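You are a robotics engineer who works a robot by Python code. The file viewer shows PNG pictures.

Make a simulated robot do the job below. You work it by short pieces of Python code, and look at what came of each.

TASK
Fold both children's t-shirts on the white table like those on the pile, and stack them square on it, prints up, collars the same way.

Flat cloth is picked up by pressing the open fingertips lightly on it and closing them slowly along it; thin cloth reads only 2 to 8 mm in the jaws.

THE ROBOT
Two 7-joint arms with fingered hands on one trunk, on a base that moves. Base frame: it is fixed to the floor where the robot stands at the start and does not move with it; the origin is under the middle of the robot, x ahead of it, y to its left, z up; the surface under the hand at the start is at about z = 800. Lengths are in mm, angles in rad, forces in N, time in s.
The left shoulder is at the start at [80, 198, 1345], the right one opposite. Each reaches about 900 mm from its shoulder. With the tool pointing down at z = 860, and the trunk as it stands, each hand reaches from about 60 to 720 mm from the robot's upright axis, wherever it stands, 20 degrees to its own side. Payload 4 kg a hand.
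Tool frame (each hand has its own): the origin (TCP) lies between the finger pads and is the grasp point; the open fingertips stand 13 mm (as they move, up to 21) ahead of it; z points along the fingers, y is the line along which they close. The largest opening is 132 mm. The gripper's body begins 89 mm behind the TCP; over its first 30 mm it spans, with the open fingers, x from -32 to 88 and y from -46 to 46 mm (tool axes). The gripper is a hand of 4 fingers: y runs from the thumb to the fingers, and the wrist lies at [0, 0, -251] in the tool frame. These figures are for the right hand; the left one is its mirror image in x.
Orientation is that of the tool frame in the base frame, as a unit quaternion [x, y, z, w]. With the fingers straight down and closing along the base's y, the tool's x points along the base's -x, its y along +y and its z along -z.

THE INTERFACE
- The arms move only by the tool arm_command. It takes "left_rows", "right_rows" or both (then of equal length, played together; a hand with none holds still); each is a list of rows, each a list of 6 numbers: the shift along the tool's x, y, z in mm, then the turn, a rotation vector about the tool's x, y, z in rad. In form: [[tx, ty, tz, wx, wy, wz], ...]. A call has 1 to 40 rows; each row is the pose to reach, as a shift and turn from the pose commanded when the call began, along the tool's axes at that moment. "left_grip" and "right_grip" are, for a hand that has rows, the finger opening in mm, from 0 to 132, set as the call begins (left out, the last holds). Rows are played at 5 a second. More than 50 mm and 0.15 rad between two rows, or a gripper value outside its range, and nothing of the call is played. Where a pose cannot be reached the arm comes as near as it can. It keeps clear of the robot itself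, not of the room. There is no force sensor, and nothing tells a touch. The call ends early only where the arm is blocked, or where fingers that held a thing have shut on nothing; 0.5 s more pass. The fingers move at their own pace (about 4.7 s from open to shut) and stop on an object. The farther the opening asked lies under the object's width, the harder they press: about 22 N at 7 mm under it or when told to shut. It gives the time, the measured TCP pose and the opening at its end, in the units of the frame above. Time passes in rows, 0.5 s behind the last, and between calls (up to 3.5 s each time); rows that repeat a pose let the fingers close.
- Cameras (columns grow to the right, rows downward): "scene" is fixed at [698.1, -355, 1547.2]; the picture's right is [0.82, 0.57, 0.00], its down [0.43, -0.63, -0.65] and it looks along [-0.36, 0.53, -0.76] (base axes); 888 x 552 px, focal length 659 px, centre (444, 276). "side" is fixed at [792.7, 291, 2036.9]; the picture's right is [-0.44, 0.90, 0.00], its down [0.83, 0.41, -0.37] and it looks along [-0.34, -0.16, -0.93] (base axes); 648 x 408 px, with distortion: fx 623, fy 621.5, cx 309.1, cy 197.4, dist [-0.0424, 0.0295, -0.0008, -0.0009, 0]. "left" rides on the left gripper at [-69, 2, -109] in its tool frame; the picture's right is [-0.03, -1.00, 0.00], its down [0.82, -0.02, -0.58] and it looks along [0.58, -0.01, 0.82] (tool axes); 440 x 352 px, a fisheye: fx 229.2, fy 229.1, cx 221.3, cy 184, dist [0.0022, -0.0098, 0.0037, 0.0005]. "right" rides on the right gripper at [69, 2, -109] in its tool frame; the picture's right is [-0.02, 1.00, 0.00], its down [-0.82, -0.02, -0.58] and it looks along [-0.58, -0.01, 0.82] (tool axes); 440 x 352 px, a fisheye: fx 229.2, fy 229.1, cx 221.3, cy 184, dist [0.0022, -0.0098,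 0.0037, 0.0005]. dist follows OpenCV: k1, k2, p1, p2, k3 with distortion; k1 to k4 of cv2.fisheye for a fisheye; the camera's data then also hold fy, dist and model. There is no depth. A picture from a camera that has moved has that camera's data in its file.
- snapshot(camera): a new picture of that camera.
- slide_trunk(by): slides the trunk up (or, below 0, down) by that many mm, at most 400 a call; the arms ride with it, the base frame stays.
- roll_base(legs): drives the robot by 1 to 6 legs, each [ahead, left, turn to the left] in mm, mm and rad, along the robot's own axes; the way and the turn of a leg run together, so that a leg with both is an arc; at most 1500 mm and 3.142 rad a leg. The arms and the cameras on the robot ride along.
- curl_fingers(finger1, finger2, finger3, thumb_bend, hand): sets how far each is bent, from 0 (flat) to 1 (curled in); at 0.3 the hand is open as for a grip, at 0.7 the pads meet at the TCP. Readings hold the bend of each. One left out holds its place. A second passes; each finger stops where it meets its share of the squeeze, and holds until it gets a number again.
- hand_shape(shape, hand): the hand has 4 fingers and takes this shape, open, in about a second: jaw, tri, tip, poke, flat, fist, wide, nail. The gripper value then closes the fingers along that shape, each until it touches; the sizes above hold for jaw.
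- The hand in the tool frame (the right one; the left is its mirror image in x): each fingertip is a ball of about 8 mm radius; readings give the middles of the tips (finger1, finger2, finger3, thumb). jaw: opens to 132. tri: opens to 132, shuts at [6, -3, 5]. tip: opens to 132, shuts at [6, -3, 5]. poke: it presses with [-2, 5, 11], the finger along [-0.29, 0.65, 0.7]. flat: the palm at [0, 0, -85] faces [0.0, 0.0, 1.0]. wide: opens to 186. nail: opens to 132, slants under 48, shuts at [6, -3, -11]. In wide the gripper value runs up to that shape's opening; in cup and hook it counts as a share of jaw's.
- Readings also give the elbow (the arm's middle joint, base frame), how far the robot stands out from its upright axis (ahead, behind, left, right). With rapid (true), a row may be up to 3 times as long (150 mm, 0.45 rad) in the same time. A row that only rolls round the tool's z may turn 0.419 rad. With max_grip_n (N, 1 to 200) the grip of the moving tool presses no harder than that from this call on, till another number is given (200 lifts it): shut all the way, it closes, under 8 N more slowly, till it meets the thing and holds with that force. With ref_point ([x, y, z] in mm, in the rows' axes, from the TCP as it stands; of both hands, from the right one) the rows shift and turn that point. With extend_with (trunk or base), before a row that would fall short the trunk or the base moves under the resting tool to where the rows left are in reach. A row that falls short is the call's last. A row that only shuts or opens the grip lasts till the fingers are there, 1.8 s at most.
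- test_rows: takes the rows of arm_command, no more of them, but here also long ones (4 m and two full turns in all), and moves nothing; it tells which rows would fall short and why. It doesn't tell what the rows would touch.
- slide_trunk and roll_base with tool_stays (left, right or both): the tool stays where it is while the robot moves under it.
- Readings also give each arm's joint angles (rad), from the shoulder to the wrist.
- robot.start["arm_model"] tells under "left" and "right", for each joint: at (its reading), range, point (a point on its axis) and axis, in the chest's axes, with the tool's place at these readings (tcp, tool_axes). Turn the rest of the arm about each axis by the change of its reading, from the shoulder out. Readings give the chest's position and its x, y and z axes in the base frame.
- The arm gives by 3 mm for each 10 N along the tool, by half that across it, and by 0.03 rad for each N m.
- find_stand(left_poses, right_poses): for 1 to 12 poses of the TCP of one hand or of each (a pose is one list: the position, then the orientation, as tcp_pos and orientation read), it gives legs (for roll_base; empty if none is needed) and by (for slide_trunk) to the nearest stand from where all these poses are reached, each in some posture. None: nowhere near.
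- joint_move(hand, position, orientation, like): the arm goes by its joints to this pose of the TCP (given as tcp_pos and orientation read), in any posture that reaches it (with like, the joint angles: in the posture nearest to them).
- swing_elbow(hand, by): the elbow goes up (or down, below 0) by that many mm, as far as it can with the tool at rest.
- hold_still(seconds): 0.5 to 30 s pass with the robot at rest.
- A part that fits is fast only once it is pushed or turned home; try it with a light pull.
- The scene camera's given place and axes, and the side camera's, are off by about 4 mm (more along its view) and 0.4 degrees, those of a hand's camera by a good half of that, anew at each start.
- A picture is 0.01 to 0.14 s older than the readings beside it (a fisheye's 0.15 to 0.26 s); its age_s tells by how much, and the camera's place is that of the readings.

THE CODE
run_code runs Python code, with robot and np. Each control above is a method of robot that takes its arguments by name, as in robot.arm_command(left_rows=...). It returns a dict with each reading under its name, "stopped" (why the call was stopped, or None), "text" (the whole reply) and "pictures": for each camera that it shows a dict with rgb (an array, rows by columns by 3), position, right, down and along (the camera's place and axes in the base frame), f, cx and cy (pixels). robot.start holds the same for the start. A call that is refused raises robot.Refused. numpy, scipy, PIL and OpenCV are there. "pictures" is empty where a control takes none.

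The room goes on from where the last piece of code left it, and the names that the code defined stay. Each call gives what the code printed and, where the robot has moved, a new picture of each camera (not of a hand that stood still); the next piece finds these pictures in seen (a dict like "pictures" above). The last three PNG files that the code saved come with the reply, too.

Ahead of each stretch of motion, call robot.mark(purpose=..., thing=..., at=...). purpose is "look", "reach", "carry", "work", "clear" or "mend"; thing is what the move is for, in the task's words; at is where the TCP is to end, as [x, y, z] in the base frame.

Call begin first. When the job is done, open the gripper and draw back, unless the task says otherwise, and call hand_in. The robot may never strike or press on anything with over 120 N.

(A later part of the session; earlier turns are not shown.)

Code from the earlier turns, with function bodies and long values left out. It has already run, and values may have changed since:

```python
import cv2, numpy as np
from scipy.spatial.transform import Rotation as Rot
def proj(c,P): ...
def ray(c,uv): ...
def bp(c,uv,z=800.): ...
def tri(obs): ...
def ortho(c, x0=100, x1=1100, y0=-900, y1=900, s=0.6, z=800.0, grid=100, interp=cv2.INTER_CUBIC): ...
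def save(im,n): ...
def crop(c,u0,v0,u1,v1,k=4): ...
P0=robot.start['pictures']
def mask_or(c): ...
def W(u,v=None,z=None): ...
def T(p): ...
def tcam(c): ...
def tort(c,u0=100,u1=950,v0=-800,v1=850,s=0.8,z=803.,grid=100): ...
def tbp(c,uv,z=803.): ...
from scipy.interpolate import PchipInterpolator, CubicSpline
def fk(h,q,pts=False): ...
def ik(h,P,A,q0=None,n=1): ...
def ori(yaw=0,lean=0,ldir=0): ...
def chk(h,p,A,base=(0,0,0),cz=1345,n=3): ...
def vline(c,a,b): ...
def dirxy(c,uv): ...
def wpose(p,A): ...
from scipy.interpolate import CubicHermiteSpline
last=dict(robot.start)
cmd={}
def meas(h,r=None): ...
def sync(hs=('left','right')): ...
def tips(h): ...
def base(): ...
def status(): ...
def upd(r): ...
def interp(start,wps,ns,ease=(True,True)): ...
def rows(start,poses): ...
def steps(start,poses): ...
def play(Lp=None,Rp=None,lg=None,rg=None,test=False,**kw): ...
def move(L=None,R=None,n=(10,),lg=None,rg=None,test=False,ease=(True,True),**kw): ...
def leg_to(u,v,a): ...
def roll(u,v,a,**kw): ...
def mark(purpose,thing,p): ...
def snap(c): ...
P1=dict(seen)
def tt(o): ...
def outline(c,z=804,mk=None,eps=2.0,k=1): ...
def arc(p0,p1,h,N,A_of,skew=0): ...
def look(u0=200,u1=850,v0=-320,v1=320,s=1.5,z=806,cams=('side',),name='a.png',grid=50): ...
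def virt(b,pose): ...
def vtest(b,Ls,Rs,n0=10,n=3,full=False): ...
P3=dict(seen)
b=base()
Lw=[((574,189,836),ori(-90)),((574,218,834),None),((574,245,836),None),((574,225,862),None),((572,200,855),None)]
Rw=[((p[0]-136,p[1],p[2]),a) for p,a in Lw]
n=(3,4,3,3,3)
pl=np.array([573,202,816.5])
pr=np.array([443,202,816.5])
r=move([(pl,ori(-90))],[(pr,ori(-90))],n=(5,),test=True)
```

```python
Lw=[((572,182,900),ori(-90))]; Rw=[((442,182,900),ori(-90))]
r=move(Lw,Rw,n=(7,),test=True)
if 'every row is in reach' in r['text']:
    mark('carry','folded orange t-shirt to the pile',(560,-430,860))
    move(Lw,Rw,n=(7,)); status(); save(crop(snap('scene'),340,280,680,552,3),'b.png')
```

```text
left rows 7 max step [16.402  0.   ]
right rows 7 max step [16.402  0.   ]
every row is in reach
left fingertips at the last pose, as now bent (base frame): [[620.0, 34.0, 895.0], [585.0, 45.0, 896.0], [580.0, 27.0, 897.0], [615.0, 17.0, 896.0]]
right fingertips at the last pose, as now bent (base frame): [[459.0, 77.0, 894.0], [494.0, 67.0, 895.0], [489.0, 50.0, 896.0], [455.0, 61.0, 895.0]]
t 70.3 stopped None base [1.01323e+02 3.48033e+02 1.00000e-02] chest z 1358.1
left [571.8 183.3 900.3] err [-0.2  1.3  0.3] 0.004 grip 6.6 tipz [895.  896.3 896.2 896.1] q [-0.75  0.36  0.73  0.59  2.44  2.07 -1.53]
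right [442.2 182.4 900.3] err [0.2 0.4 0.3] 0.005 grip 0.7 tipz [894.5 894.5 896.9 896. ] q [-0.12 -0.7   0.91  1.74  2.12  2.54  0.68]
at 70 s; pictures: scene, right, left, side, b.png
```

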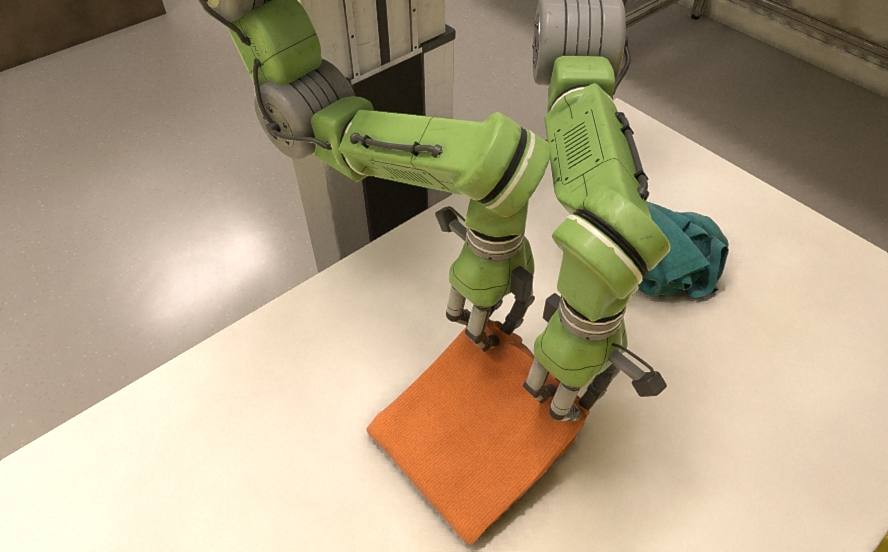

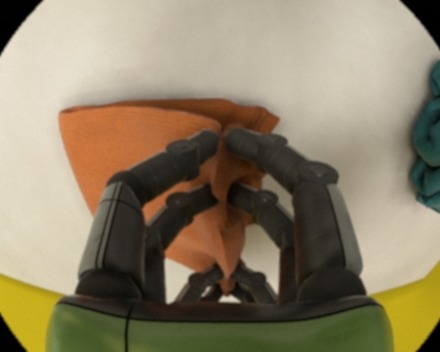

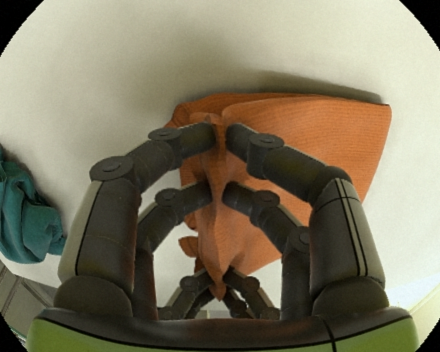

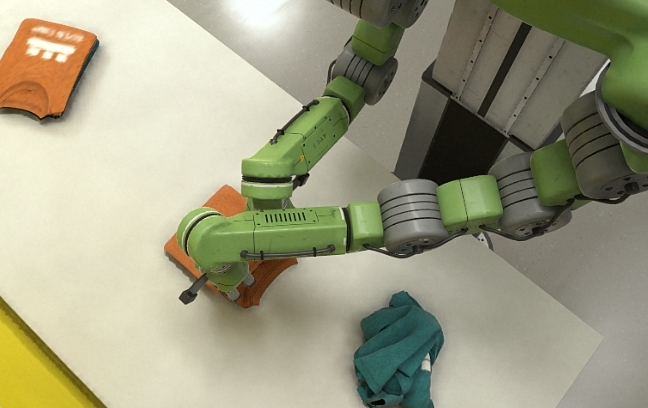

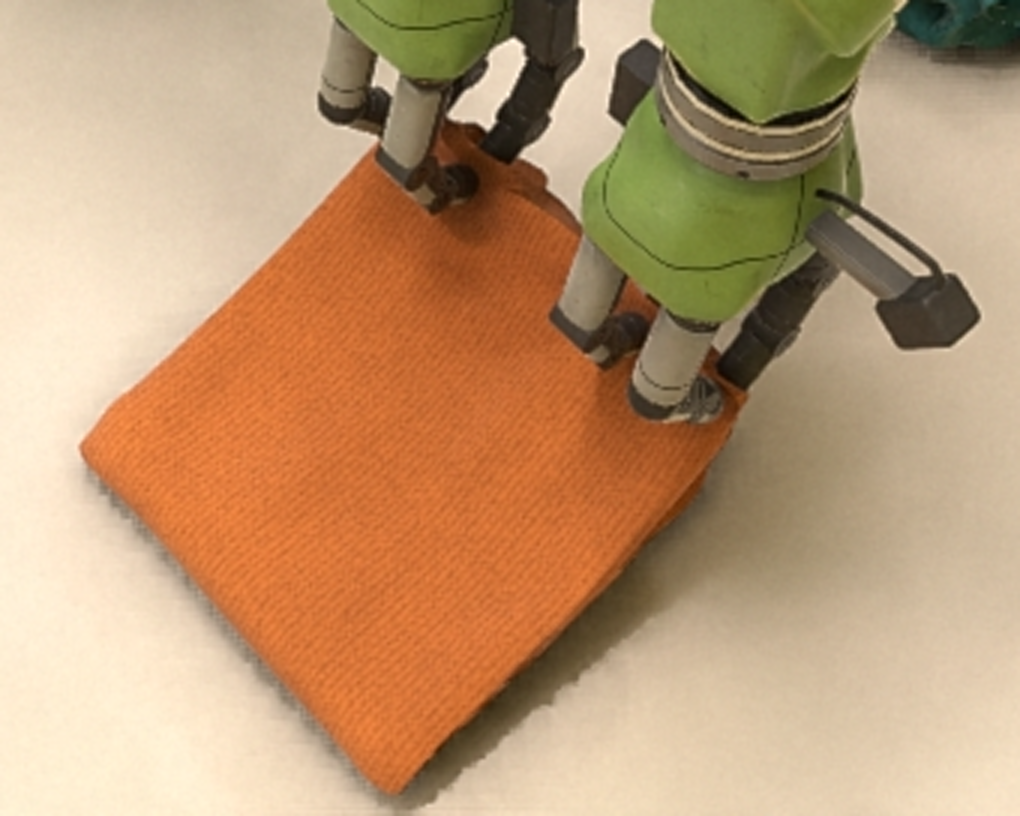

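```python
save(np.hstack([tort(snap('side'),350,650,-30,300,2,805,50),tort(snap('right'),350,650,-30,300,2,805,50)]),'a.png'); save(np.hstack([crop(snap('left'),140,70,290,310,4),crop(snap('right'),150,70,300,310,4)]),'b.png')
```

```text
at 71 s; pictures: a.png, b.png
```

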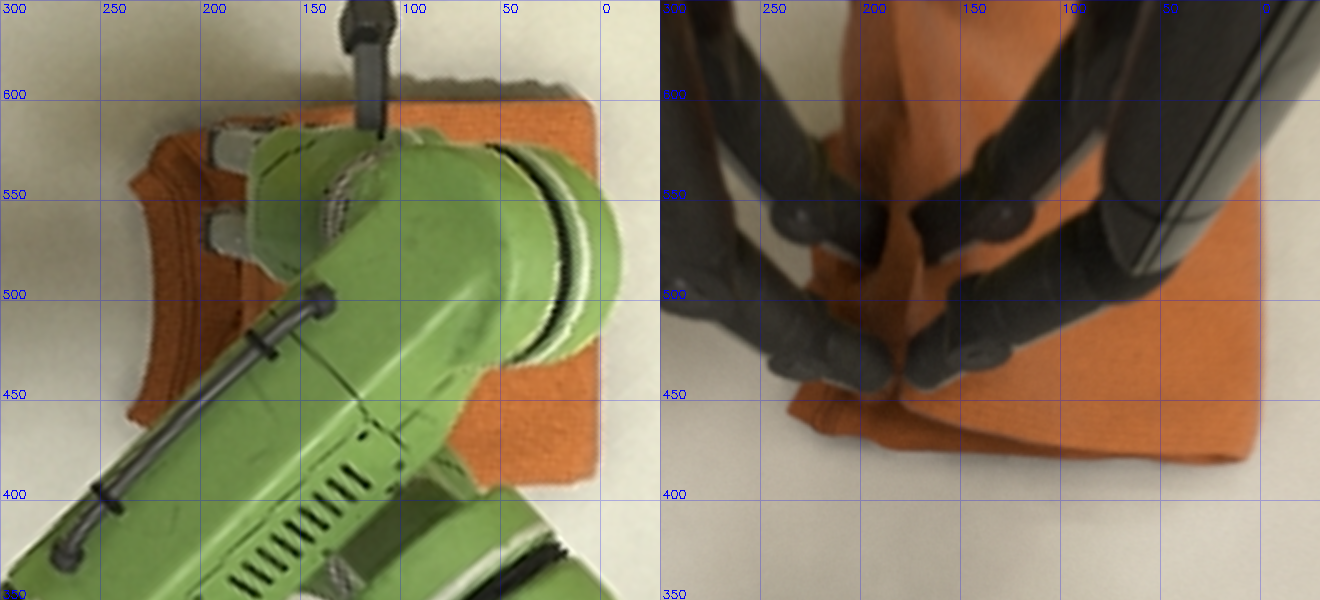

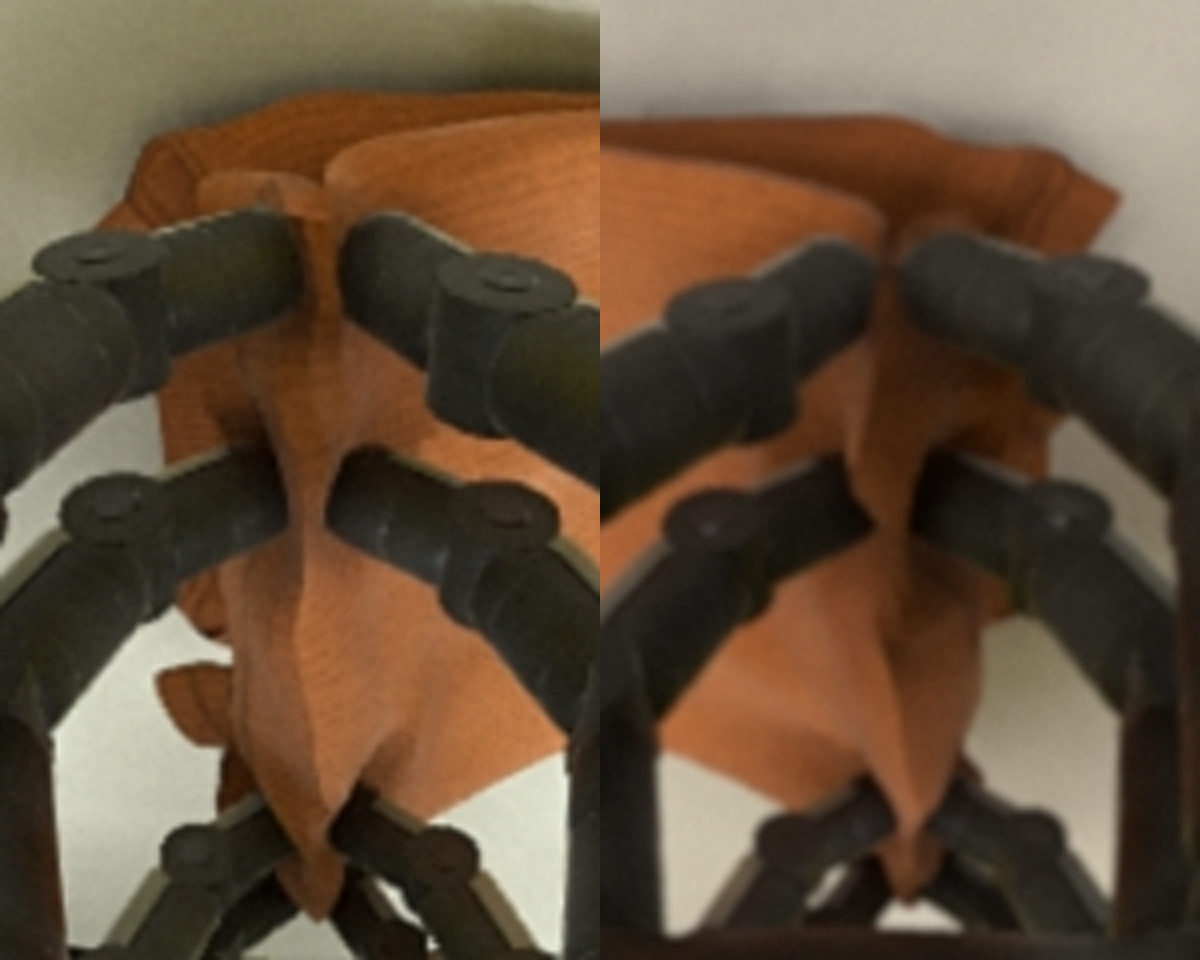

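```python
A=ori(-90,3,-90)
Lw=[((572,187,836),ori(-90))]; Rw=[((443,187,836),ori(-90))]
Lw2=[((571,181,836),A),((571,177,832),A),((571,177,816),A)]; Rw2=[((445,181,836),A),((445,177,832),A),((445,177,816),A)]
r=move(Lw+Lw2+[((571,154,816),A)],Rw+Rw2+[((445,154,816),A)],n=(6,5,3,4,7),test=True)
if 'every row is in reach' in r['text']:
    mark('mend','grip of folded orange t-shirt',(571,154,818))
    move(Lw,Rw,n=(6,)); move(Lw2,Rw2,n=(5,3,4),lg=52,rg=52); status()
    save(np.hstack([crop(snap('left'),120,70,320,310,3),crop(snap('right'),120,70,320,310,3)]),'b.png')
```

```text
left rows 25 max step [1.5009e+01 1.5000e-02]
right rows 25 max step [1.5009e+01 1.5000e-02]
every row is in reach
left fingertips at the last pose, as now bent (base frame): [[611.0, 7.0, 811.0], [577.0, 18.0, 812.0], [572.0, 0.0, 813.0], [607.0, -10.0, 813.0]]
right fingertips at the last pose, as now bent (base frame): [[455.0, 49.0, 810.0], [489.0, 38.0, 811.0], [485.0, 22.0, 813.0], [451.0, 32.0, 811.0]]
t 75.7 stopped None base [1.01226e+02 3.48007e+02 1.00000e-02] chest z 1355.8
left [570.9 177.1 820.2] err [-0.1  0.1  4.2] 0.01 grip 52.5 tipz [812.7 813.6 817.5 816.9] q [-0.74  0.44  0.47  0.6   2.64  1.76 -1.39]
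right [445.1 178.7 819.8] err [0.1 1.7 3.8] 0.005 grip 51.2 tipz [812.9 813.  816.8 815.2] q [-0.15 -0.55  0.61  1.7   2.3   2.21  0.94]
at 76 s; pictures: scene, right, left, side, b.png
```

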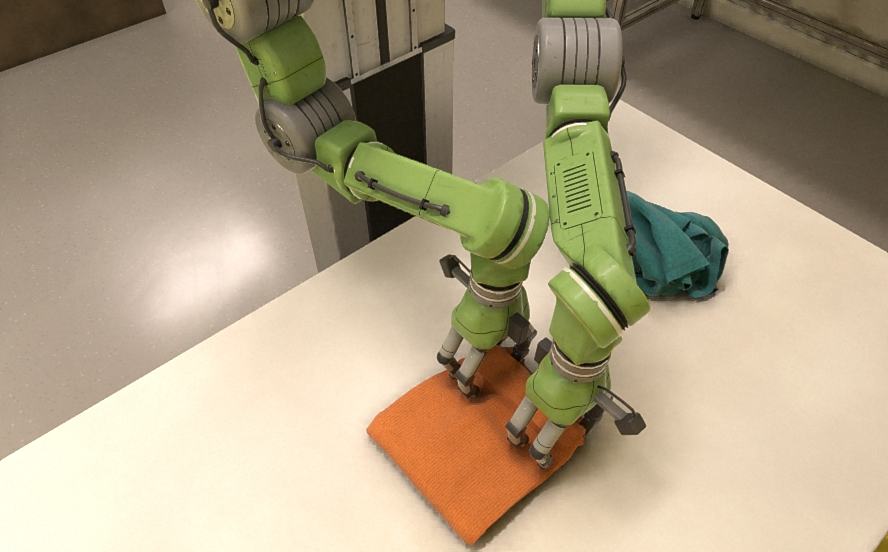

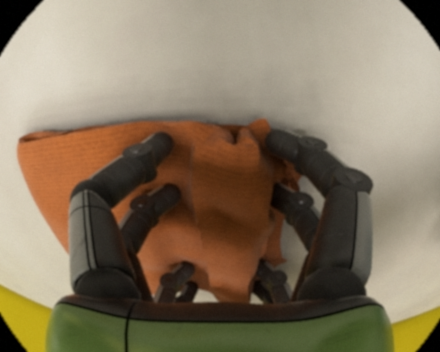

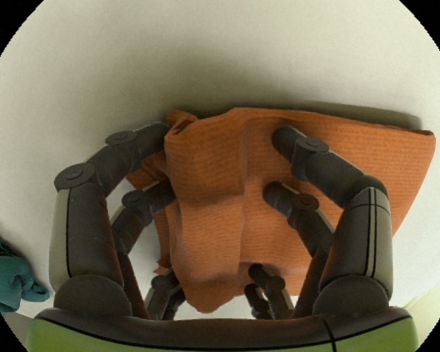

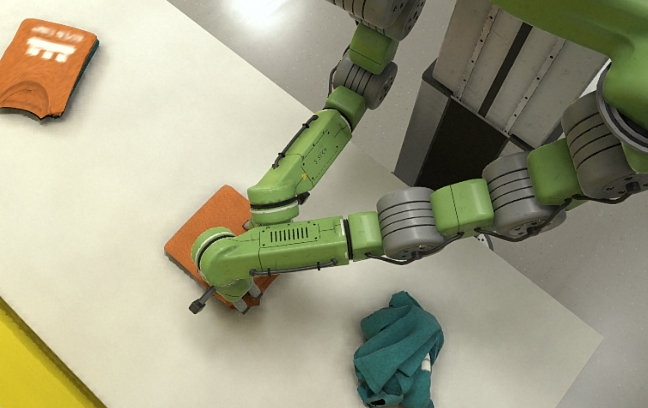

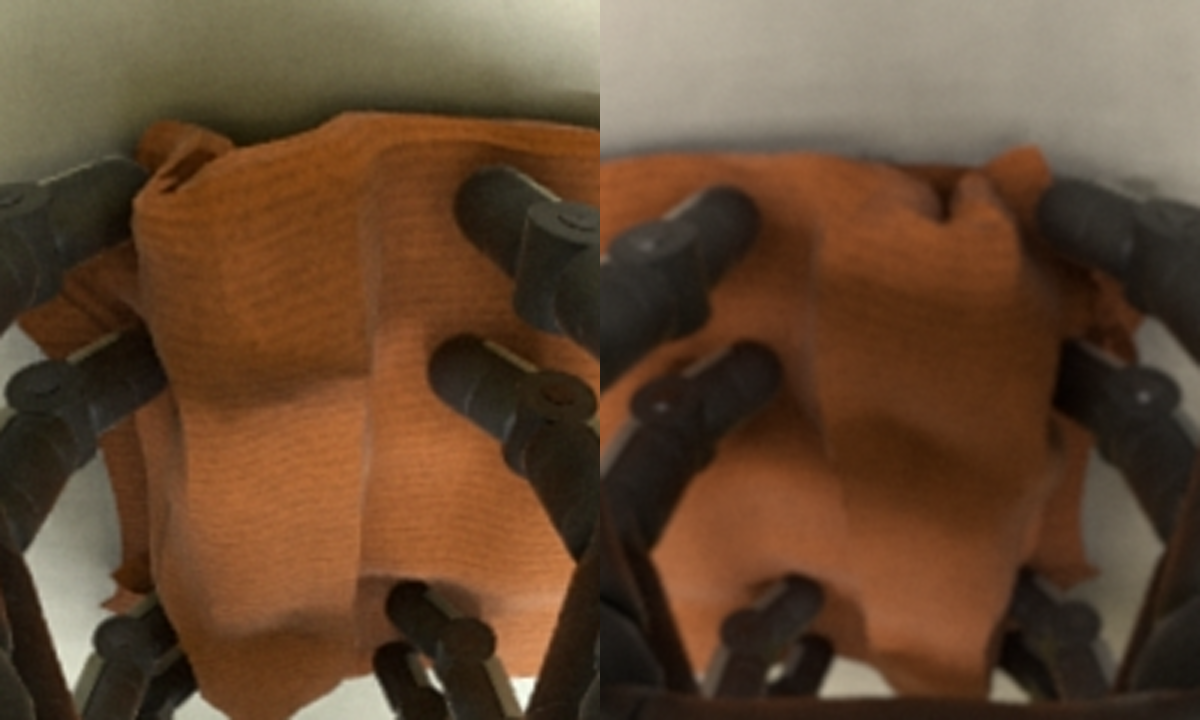

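```python
pl2=np.array([571,155,816.]); pr2=np.array([445,155,816.])
move([(pl2,A),(pl2,None)],[(pr2,A),(pr2,None)],n=(8,3),lg=0,rg=0,ease=(False,True)); status()
a=np.hstack([crop(snap('left'),120,70,320,310,3),crop(snap('right'),120,70,320,310,3)])
mark('carry','folded orange t-shirt to the pile',(560,-430,860))
move([((571,153,885),ori(-90))],[((445,153,885),ori(-90))],n=(7,)); status()
save(np.vstack([a,np.hstack([crop(snap('left'),120,70,320,310,3),crop(snap('right'),120,70,320,310,3)])]),'b.png')
```

```text
t 78.5 stopped None base [1.01226e+02 3.48007e+02 1.00000e-02] chest z 1355.6
left [571.4 154.6 820.5] err [ 0.4 -0.4  4.5] 0.009 grip 6.6 tipz [813.7 816.1 817.9 815.6] q [-0.77  0.55  0.38  0.53  2.66  1.7  -1.33]
right [446.  156.2 820.2] err [1.  1.2 4.2] 0.007 grip 7.3 tipz [813.  813.7 816.1 814.1] q [-0.07 -0.56  0.62  1.7   2.31  2.2   0.86]
t 80.6 stopped None base [1.01323e+02 3.48033e+02 1.00000e-02] chest z 1355.6
left [571.2 154.1 885.2] err [0.2 1.1 0.2] 0.004 grip 6.3 tipz [878.9 881.8 882.4 879.7] q [-0.79  0.5   0.57  0.54  2.5   1.97 -1.44]
right [445.1 153.9 885.3] err [0.1 0.9 0.3] 0.006 grip 6.3 tipz [878.6 881.8 882.2 880.3] q [-0.02 -0.66  0.85  1.74  2.15  2.49  0.61]
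at 81 s; pictures: scene, right, left, side, b.png
```

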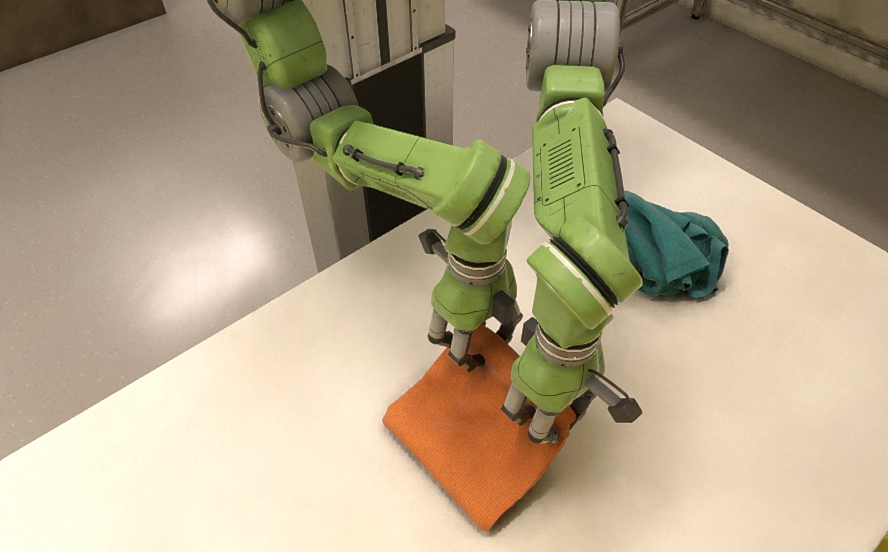

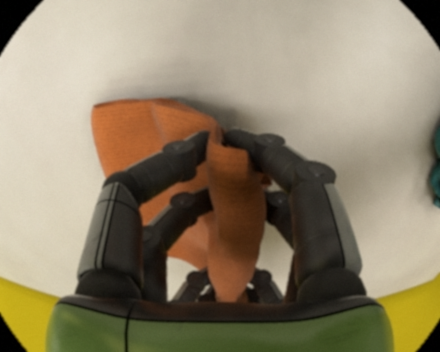

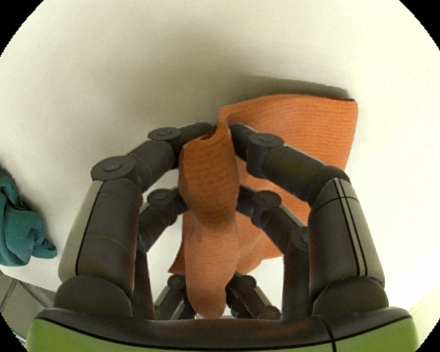

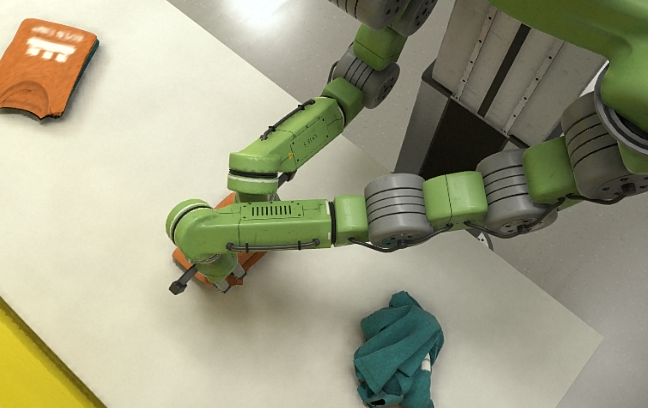

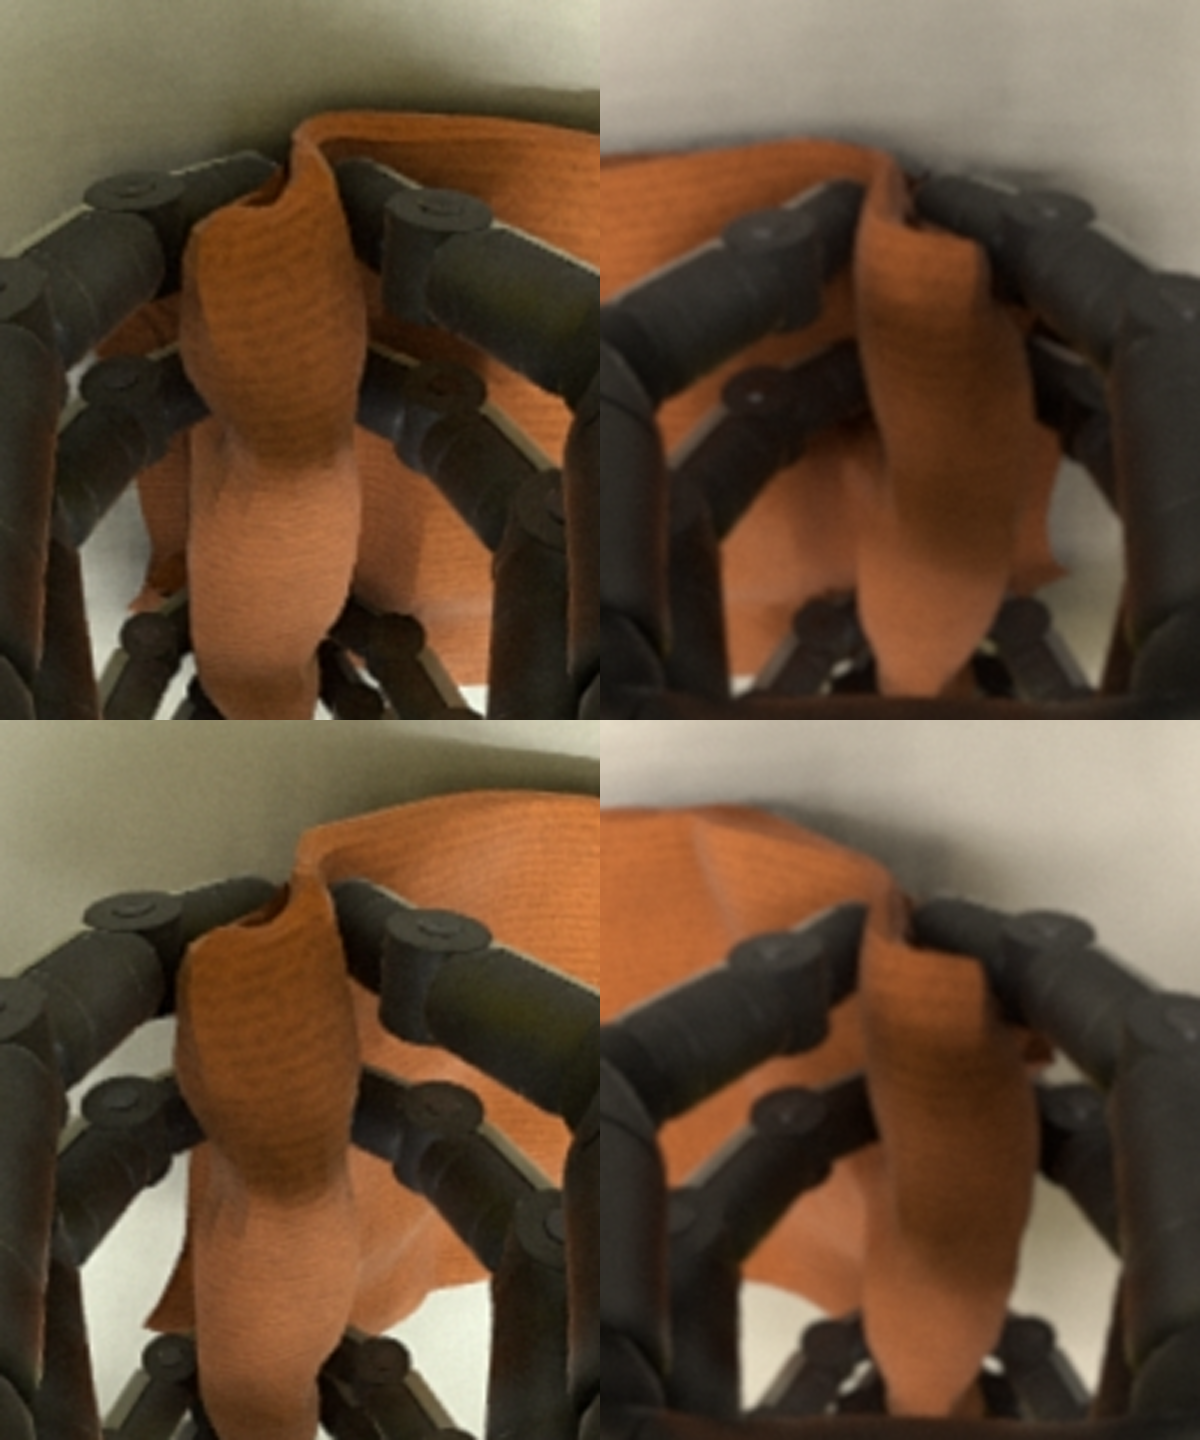

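```python
def white_blobs(c,z):
    im=tort(c,350,520,-640,-450,2,z,0); h=cv2.cvtColor(im,cv2.COLOR_RGB2HSV)
    return im,(255-h[...,1]).astype(np.float32)
Dn=snap('side')
for z in(815,820,825,830,835,840):
    a=white_blobs(P0['side'],z)[1]; b=white_blobs(P1['right'],z)[1]
    t=a[60:260,60:300]; rr=cv2.matchTemplate(b,t,cv2.TM_CCOEFF_NORMED); _,mx,_,loc=cv2.minMaxLoc(rr)
    print(z,round(mx,2),'du',-(loc[1]-60)/2,'dv',-(loc[0]-60)/2)
print(tt([(P0['side'],(40.5,119.5)),(P3['left'],(370+352/6-.4,150+197/6-.4))]), tt([(P0['side'],(40.5,119.5)),(P3['right'],((900-420)/6*0+ (730-420)/6-.4,130+835/6-.4))]))
def pair(c,yaw,lean=0,half=63,ldir=None):
    d=np.array([-np.sin(np.radians(yaw)),np.cos(np.radians(yaw)),0]); A=ori(yaw,lean,yaw+180 if ldir is None else ldir); c=np.array(c,float)
    return (c+half*d,A),(c-half*d,A)
def pairpath(keys,ns):
    t=np.r_[0,np.cumsum(ns)]; K=np.array(keys,float); d=PchipInterpolator(t,K).derivative()(t) if len(t)>2 else np.zeros_like(K)
    d[0]=0.3*(K[1]-K[0])/ns[0]; d[-1]=0.15*(K[-1]-K[-2])/ns[-1]
    Ks=CubicHermiteSpline(t,K,d)(np.arange(1,t[-1]+1)); o=[pair(k[:3],k[3],k[4],k[5]) for k in Ks]
    return [x[0] for x in o],[x[1] for x in o]
Lp,Rp=pairpath([(508,153,885,-90,0,63),(490,160,985,-82,0,63),(440,175,1045,-35,0,63),(385,200,1050,25,0,63)],(6,8,10))
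r=play(Lp,Rp,test=True)
```

```text
815 0.99 du 17.5 dv 2.5
820 0.99 du 15.5 dv 4.0
825 0.99 du 13.5 dv 5.0
830 0.99 du 11.5 dv 6.5
835 0.98 du 10.0 dv 7.5
840 0.97 du 8.0 dv 9.5
(array([ 576.1, -405.1,  830.9]), [array([-0.8,  0. ]), array([-1.5,  0.9])]) (array([ 569.2, -415.9,  832.9]), [array([-1.9, -5.2]), array([ 9.5, -0.9])])
left rows 24 max step [21.604  0.134]
right rows 24 max step [21.358  0.134]
left hand would fall short: row 18, 19, 20, 21, 22, 23, 24 (row 18: joint 3, 6 at its end (1 is at the shoulder); short by 17.0 mm and 0.14 rad; the last pose is in reach with the trunk moved by 50.0 mm; with extend_with the robot looks for a place from which the rows are in reach)
right hand would fall short: row 9, 10, 11, 12, 13, 14, 15, 16, 17, 18, 19, 20, 21, 22, 23, 24 (row 9: joint 2, 6 at its end (1 is at the shoulder); short by 5.0 mm and 0.035 rad; the last pose is in reach with the trunk moved by 50.0 mm; with extend_with the robot looks for a place from which the rows are in reach)
left fingertips at the last pose, as now bent (base frame): [[400.0, 173.0, 1044.0], [400.0, 137.0, 1046.0], [424.0, 141.0, 1047.0], [417.0, 177.0, 1045.0]]
right fingertips at the last pose, as now bent (base frame): [[429.0, 14.0, 1044.0], [415.0, 48.0, 1047.0], [436.0, 52.0, 1047.0], [446.0, 17.0, 1045.0]]
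at 81 s; pictures: scene, side
```

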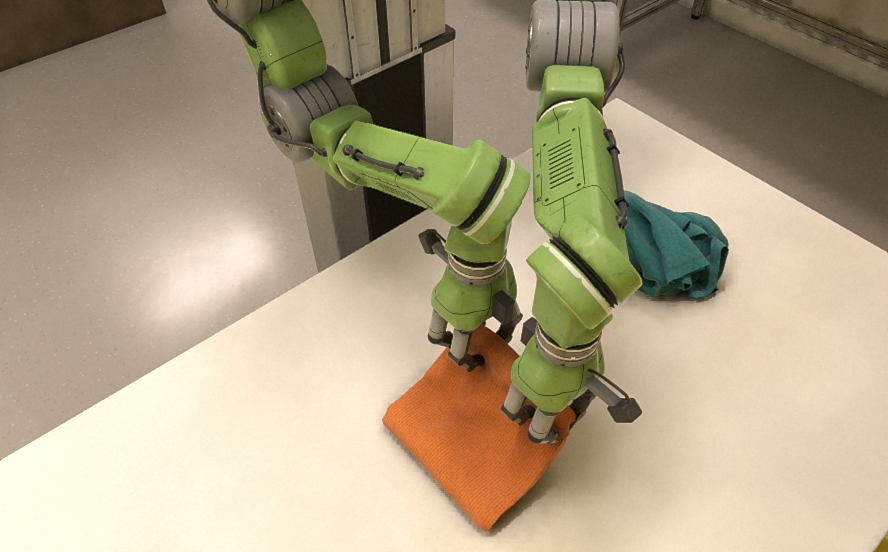

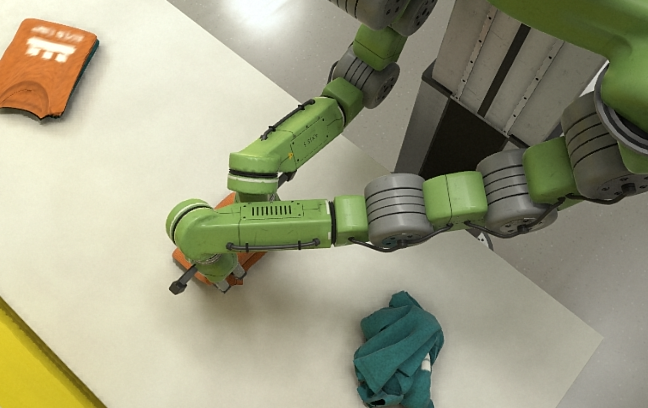

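```python
upd(robot.slide_trunk(by=70)); sync(); status()
z0=cmd['left'][0][2]
Lp,Rp=pairpath([(508,153,z0,-90,0,63),(495,160,1015,-80,0,63),(450,175,1048,-35,0,63),(395,200,1050,25,0,63)],(5,8,10))
r=play(Lp,Rp,test=True)
ks=[(395,-568,1050,25,0,63),(390,-570,1000,25,0,63),(460,-527,935,25,12,63),(523,-496,865,25,25,63),(620,-450,862,25,0,63)]
ps=[pair(k[:3],*k[3:]) for k in ks]
print(vtest((101,-420,0.01),[p[0] for p in ps],[p[1] for p in ps],n0=16,n=5,full=True))
```

```text
t 82.4 stopped None base [1.01323e+02 3.48033e+02 1.00000e-02] chest z 1424.9
left [570.6 153.9 954.5] err [0. 0. 0.] 0.0 grip 6.3 tipz [948.2 951.1 951.7 949. ] q [-0.79  0.5   0.58  0.53  2.5   1.97 -1.43]
right [444.7 153.7 954.2] err [0. 0. 0.] 0.0 grip 6.3 tipz [947.5 950.9 951.2 949.1] q [-0.01 -0.67  0.85  1.74  2.17  2.48  0.62]
left rows 23 max step [16.268  0.134]
right rows 23 max step [15.75   0.134]
right hand would fall short: row 12, 13, 14, 15, 16, 17 (row 12: the arm would meet the robot's body; short by 3.0 mm and 0.087 rad; another posture of the arm reaches the last pose; with extend_with the robot looks for a place from which the rows are in reach)
left fingertips at the last pose, as now bent (base frame): [[409.0, 170.0, 1044.0], [409.0, 133.0, 1046.0], [433.0, 137.0, 1047.0], [427.0, 173.0, 1045.0]]
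right fingertips at the last pose, as now bent (base frame): [[439.0, 10.0, 1045.0], [425.0, 44.0, 1048.0], [446.0, 48.0, 1048.0], [457.0, 14.0, 1046.0]]
left hand would fall short: row 5, 6, 7, 8, 9, 10, 11, 12, 13, 14, 15, 16, 17, 18, 19, 20, 21, 22, 23 (row 5: the arm would meet the other arm; short by 17.0 mm and 0.157 rad; another posture of the arm reaches the last pose; with extend_with the robot looks for a place from which the rows are in reach) | right hand would fall short: row 22, 23 (row 22: the arm would meet the other arm; short by 13.0 mm and 0.017 rad; another posture of the arm reaches the last pose; with extend_with the robot looks for a place from which the rows are in reach)
at 83 s; pictures: scene, right, left, side
```

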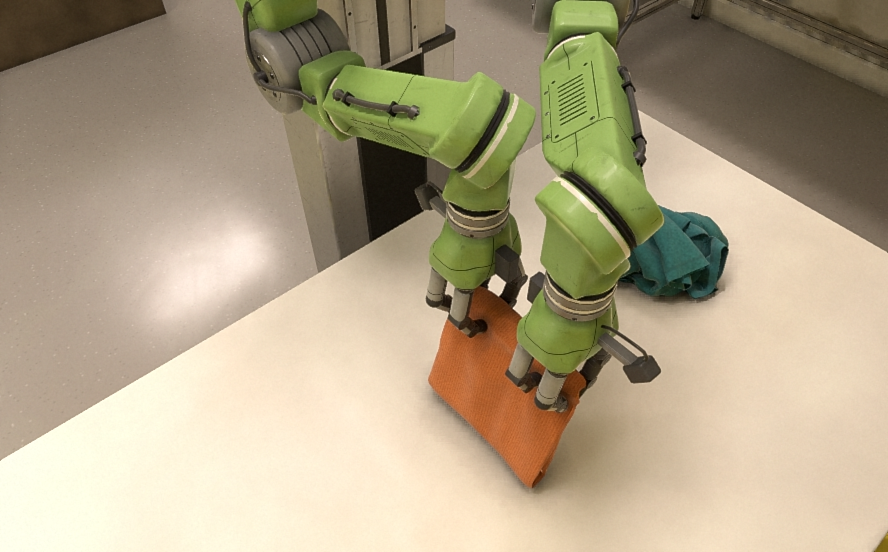

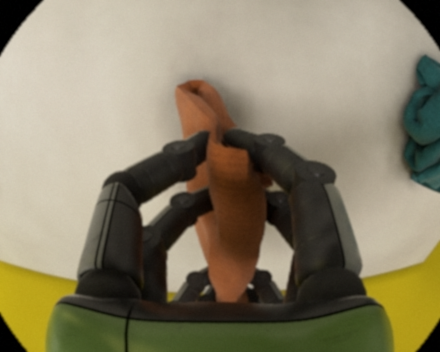

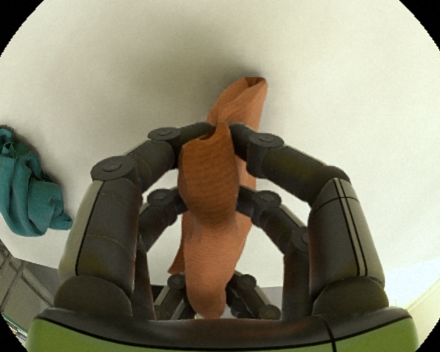

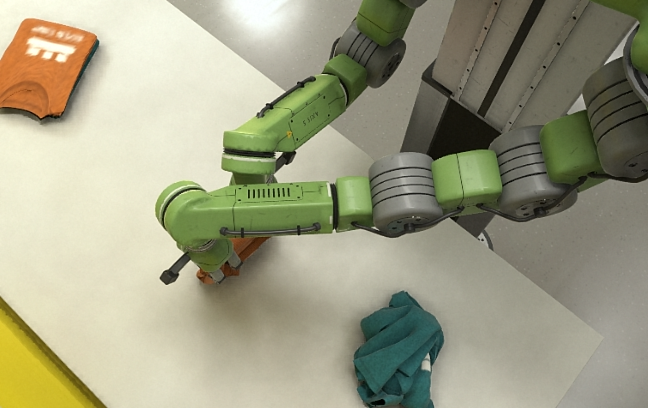

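```python
def pair(c,yaw,lean=0,half=63,splay=0):
    d=np.array([-np.sin(np.radians(yaw)),np.cos(np.radians(yaw)),0]); f=np.array([d[1],-d[0],0]); c=np.array(c,float)
    out=[]
    for sg in(1,-1):
        A=Rot.from_rotvec(-sg*f*np.radians(splay)).as_matrix()@ori(yaw)
        A=Rot.from_rotvec(d*np.radians(lean)).as_matrix()@A
        out.append((c+sg*half*d,A))
    return out
print(pair((0,0,0),0,20,63,10)[0][1][:,2].round(2))
def pairpath(keys,ns):
    t=np.r_[0,np.cumsum(ns)]; K=np.array(keys,float); d=PchipInterpolator(t,K).derivative()(t) if len(t)>2 else np.zeros_like(K)
    d[0]=0.3*(K[1]-K[0])/ns[0]; d[-1]=0.15*(K[-1]-K[-2])/ns[-1]
    Ks=CubicHermiteSpline(t,K,d)(np.arange(1,t[-1]+1)); o=[pair(k[:3],*k[3:]) for k in Ks]
    return [x[0] for x in o],[x[1] for x in o]
def tr(Lp,Rp,n=400):
    r=robot.test_rows(left_rows=rows(cmd['left'],Lp),right_rows=rows(cmd['right'],Rp))
    import re
    return ' | '.join(re.sub(r'; (another|with extend|no clear|the last).*','',l) for l in r['text'].split('\n') if 'fingertips at' not in l)[:n]
def vkey(b,k):
    b0=base(); p=virt(b,(k[:3],np.eye(3)))[0]; return (*p,k[3]+np.degrees(b0[2]-b[2]),*k[4:])
for hd in(0,0.25,0.43):
  for sp in(0,8):
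    B=(95,-430,hd)
    ks=[(400,-560,1020,25,0,63,sp),(392,-564,985,25,0,63,sp),(460,-527,925,25,12,63,sp/2),(523,-496,865,25,20,63,0),(620,-450,862,25,0,63,0)]
    k0=[(508,153,954,-90,0,63,0),(510,190,1010,-60,0,63,sp/2)]
    Lp,Rp=pairpath(k0+[vkey(B,k) for k in ks],(6,12,3,5,5,5)); print(hd,sp,np.round(vkey(B,ks[0])),tr(Lp,Rp))
```

```text
[-0.34 -0.17 -0.93]
0 0 [ 408.  221. 1020.   26.    0.   63.    0.] every row is in reach
0 8 [ 408.  221. 1020.   26.    0.   63.    8.] every row is in reach
0.25 0 [ 367.  149. 1020.   11.    0.   63.    0.] left hand would fall short: row 21 (row 21: the arm would meet the other arm; short by 14.0 mm and 0.0 rad | right hand would fall short: row 11, 12, 13, 14, 15, 16, 17, 18, 19, 20, 21 (row 11: the arm would meet the robot's body; short by 7.0 mm and 0.087 rad
0.25 8 [ 367.  149. 1020.   11.    0.   63.    8.] right hand would fall short: row 9, 10, 11, 12, 13, 14, 15, 16, 17, 18, 19, 20, 21, 22, 23, 24, 25, 26, 27, 28, 29, 30, 31 (row 9: the arm would meet the robot's body; short by 4.0 mm and 0.052 rad
0.43 0 [3.27e+02 1.05e+02 1.02e+03 1.00e+00 0.00e+00 6.30e+01 0.00e+00] right hand would fall short: row 10, 11 (row 10: the arm would meet the robot's body; short by 10.0 mm and 0.07 rad
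0.43 8 [3.27e+02 1.05e+02 1.02e+03 1.00e+00 0.00e+00 6.30e+01 8.00e+00] left hand would fall short: row 16 (row 16: the arm would meet the other arm; short by 11.0 mm and 0.035 rad | right hand would fall short: row 9, 10, 11, 12, 13, 14, 15, 16 (row 9: the arm would meet the robot's body; short by 11.0 mm and 0.087 rad
at 83 s; pictures: scene, side
```

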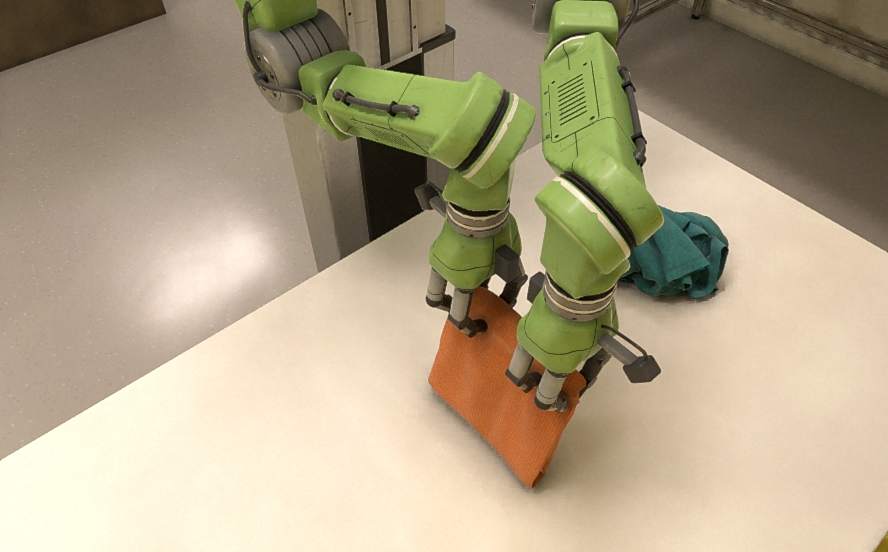

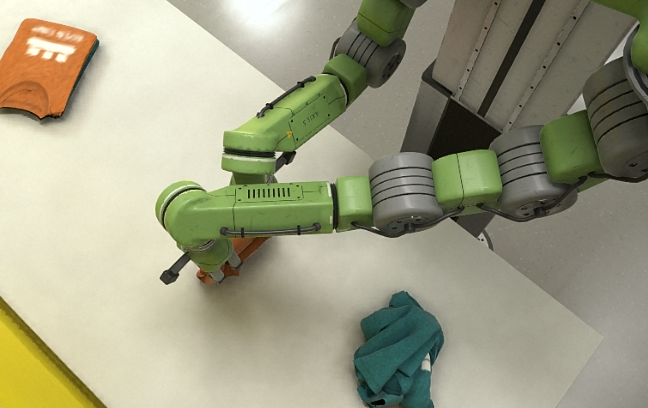

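```python
B=(95,-430,0)
Lp,Rp=pairpath([(508,153,954,-90,0,63,0),(510,190,1010,-60,0,63,0),vkey(B,(400,-560,1020,25,0,63,0))],(7,14))
t=tr(Lp,Rp); print(t,steps(cmd['left'],Lp))
if t.startswith('every row'):
    mark('carry','folded orange t-shirt to the pile',(523,-496,865))
    play(Lp,Rp); status()
    save(crop(snap('scene'),340,200,680,552,3),'b.png')
    roll(*B); status()
```

```text
every row is in reach (np.float64(19.48602157664676), 0.1380157205554149)
t 87.6 stopped None base [1.01323e+02 3.48033e+02 1.00000e-02] chest z 1421.8
left [ 380.   278.8 1020. ] err [-0.4  0.9 -0. ] 0.007 grip 6.3 tipz [1013.7 1016.5 1017.5 1015.8] q [-0.94 -0.52  1.15  1.41  1.87  2.83  0.11]
right [ 434.8  164.6 1021.1] err [-0.   0.3  1.1] 0.008 grip 5.9 tipz [1014.9 1018.  1017.9 1016.6] q [-0.05 -1.06  1.48  1.51  2.15  2.5  -1.38]
t 93.1 stopped None base [ 9.49150e+01 -4.32868e+02 -3.00000e-03] chest z 1421.8
left [ 371.2 -506.5 1020.1] err [0. 0. 0.] 0.0 grip 6.3 tipz [1013.9 1016.6 1017.6 1015.9] q [-0.94 -0.52  1.16  1.41  1.87  2.83  0.11]
right [ 424.4 -620.9 1021.2] err [0. 0. 0.] 0.0 grip 5.9 tipz [1015.  1018.1 1018.  1016.7] q [-0.05 -1.06  1.48  1.51  2.15  2.5  -1.37]
at 93 s; pictures: scene, right, left, side, b.png
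```

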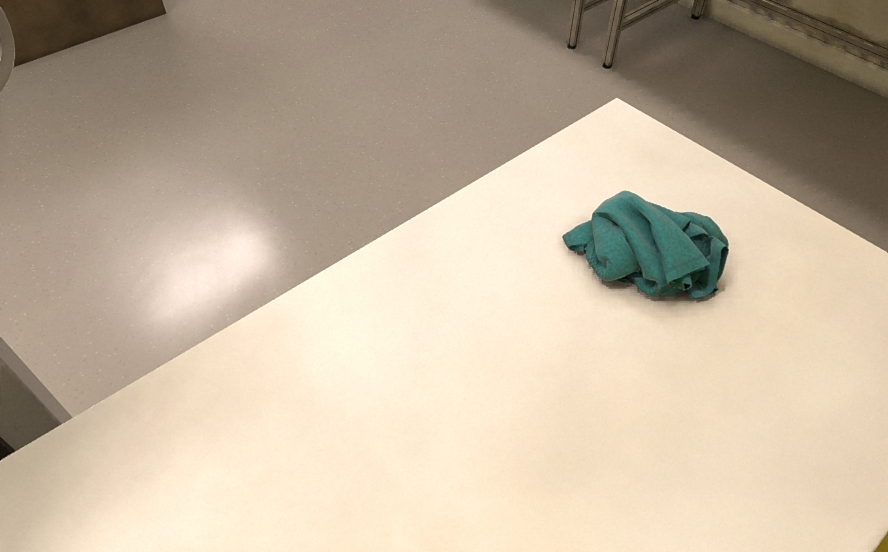

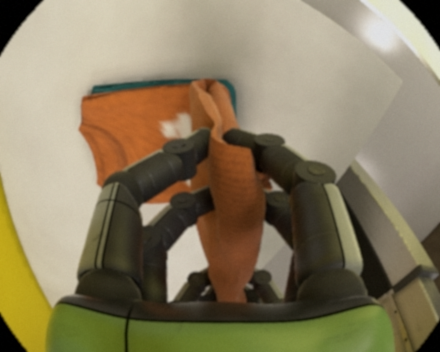

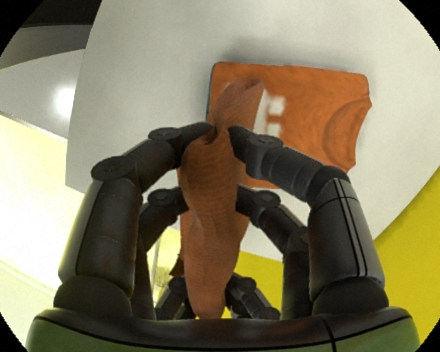

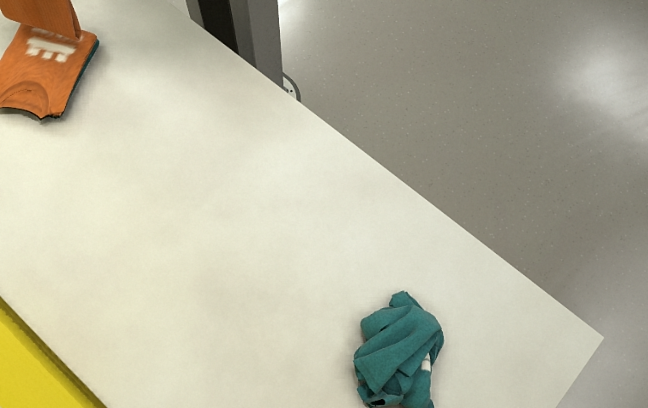

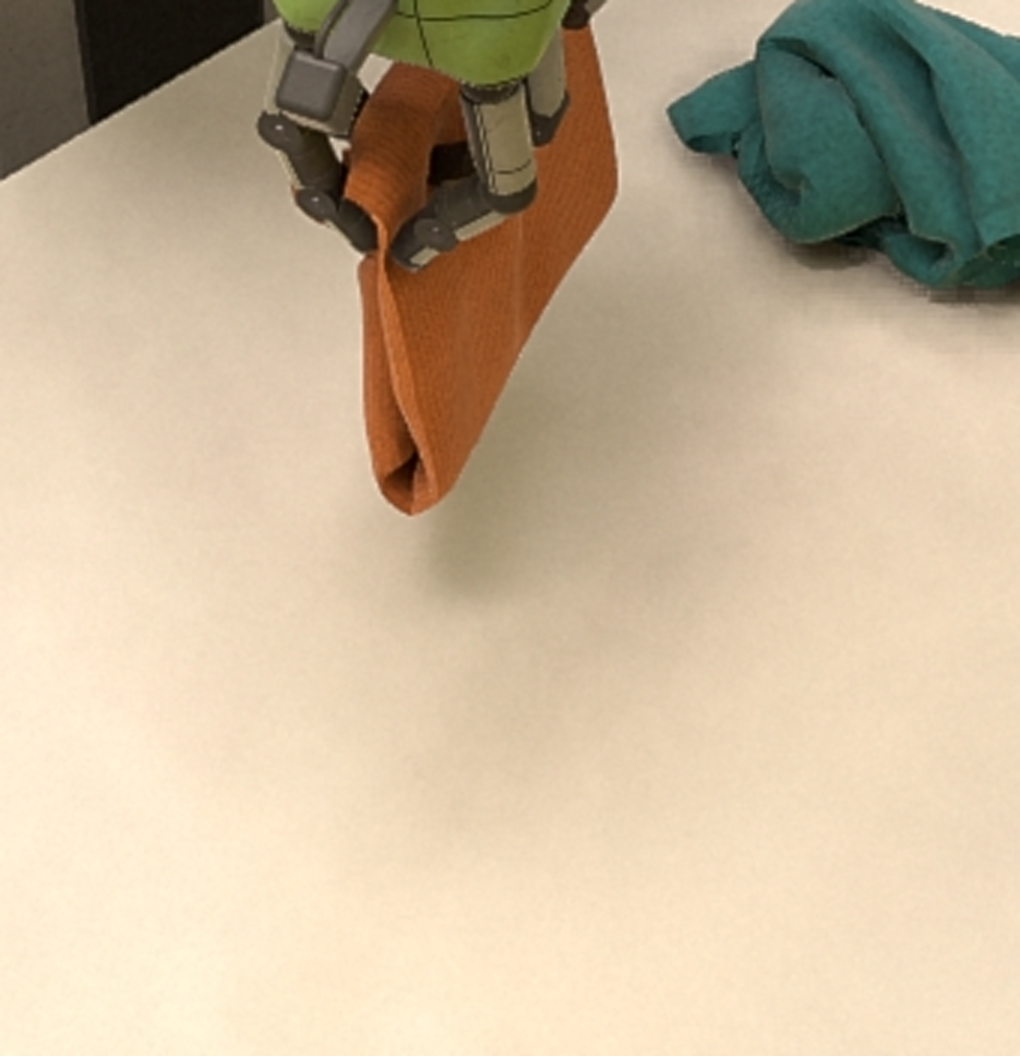

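```python
rr=robot.snapshot(camera='left'); print([k for k in rr.keys()])
P4={c:snap(c) for c in('left','right','side')}
if 'left_tcp_pos' in rr: upd(rr); status()
def rcam(c,ang,o):
    d=tcam(c); Rm=Rot.from_euler('z',-ang,degrees=True).as_matrix(); d['position']=Rm@(d['position']-np.array([o[0],o[1],0]))
    for k in('right','down','along'): d[k]=Rm@d[k]
    return d
def port(c,z=831,s=1.6): return ortho(rcam(c,25,(383,-562)),-60,300,-150,150,s,z,50)
save(np.hstack([port(P4['left']),port(P4['right']),port(P0['side'])]),'a.png')
print('left-bottom corner',tt([(P4['left'],(261,80)),(P4['side'],(80,39))]))
```

```text
['stopped', 'text', 'taken', 'pictures']
left-bottom corner (array([ 391.3, -459.9,  884.2]), [array([-1.4, -2.4]), array([-1.4,  0.1])])
at 97 s; pictures: a.png
```

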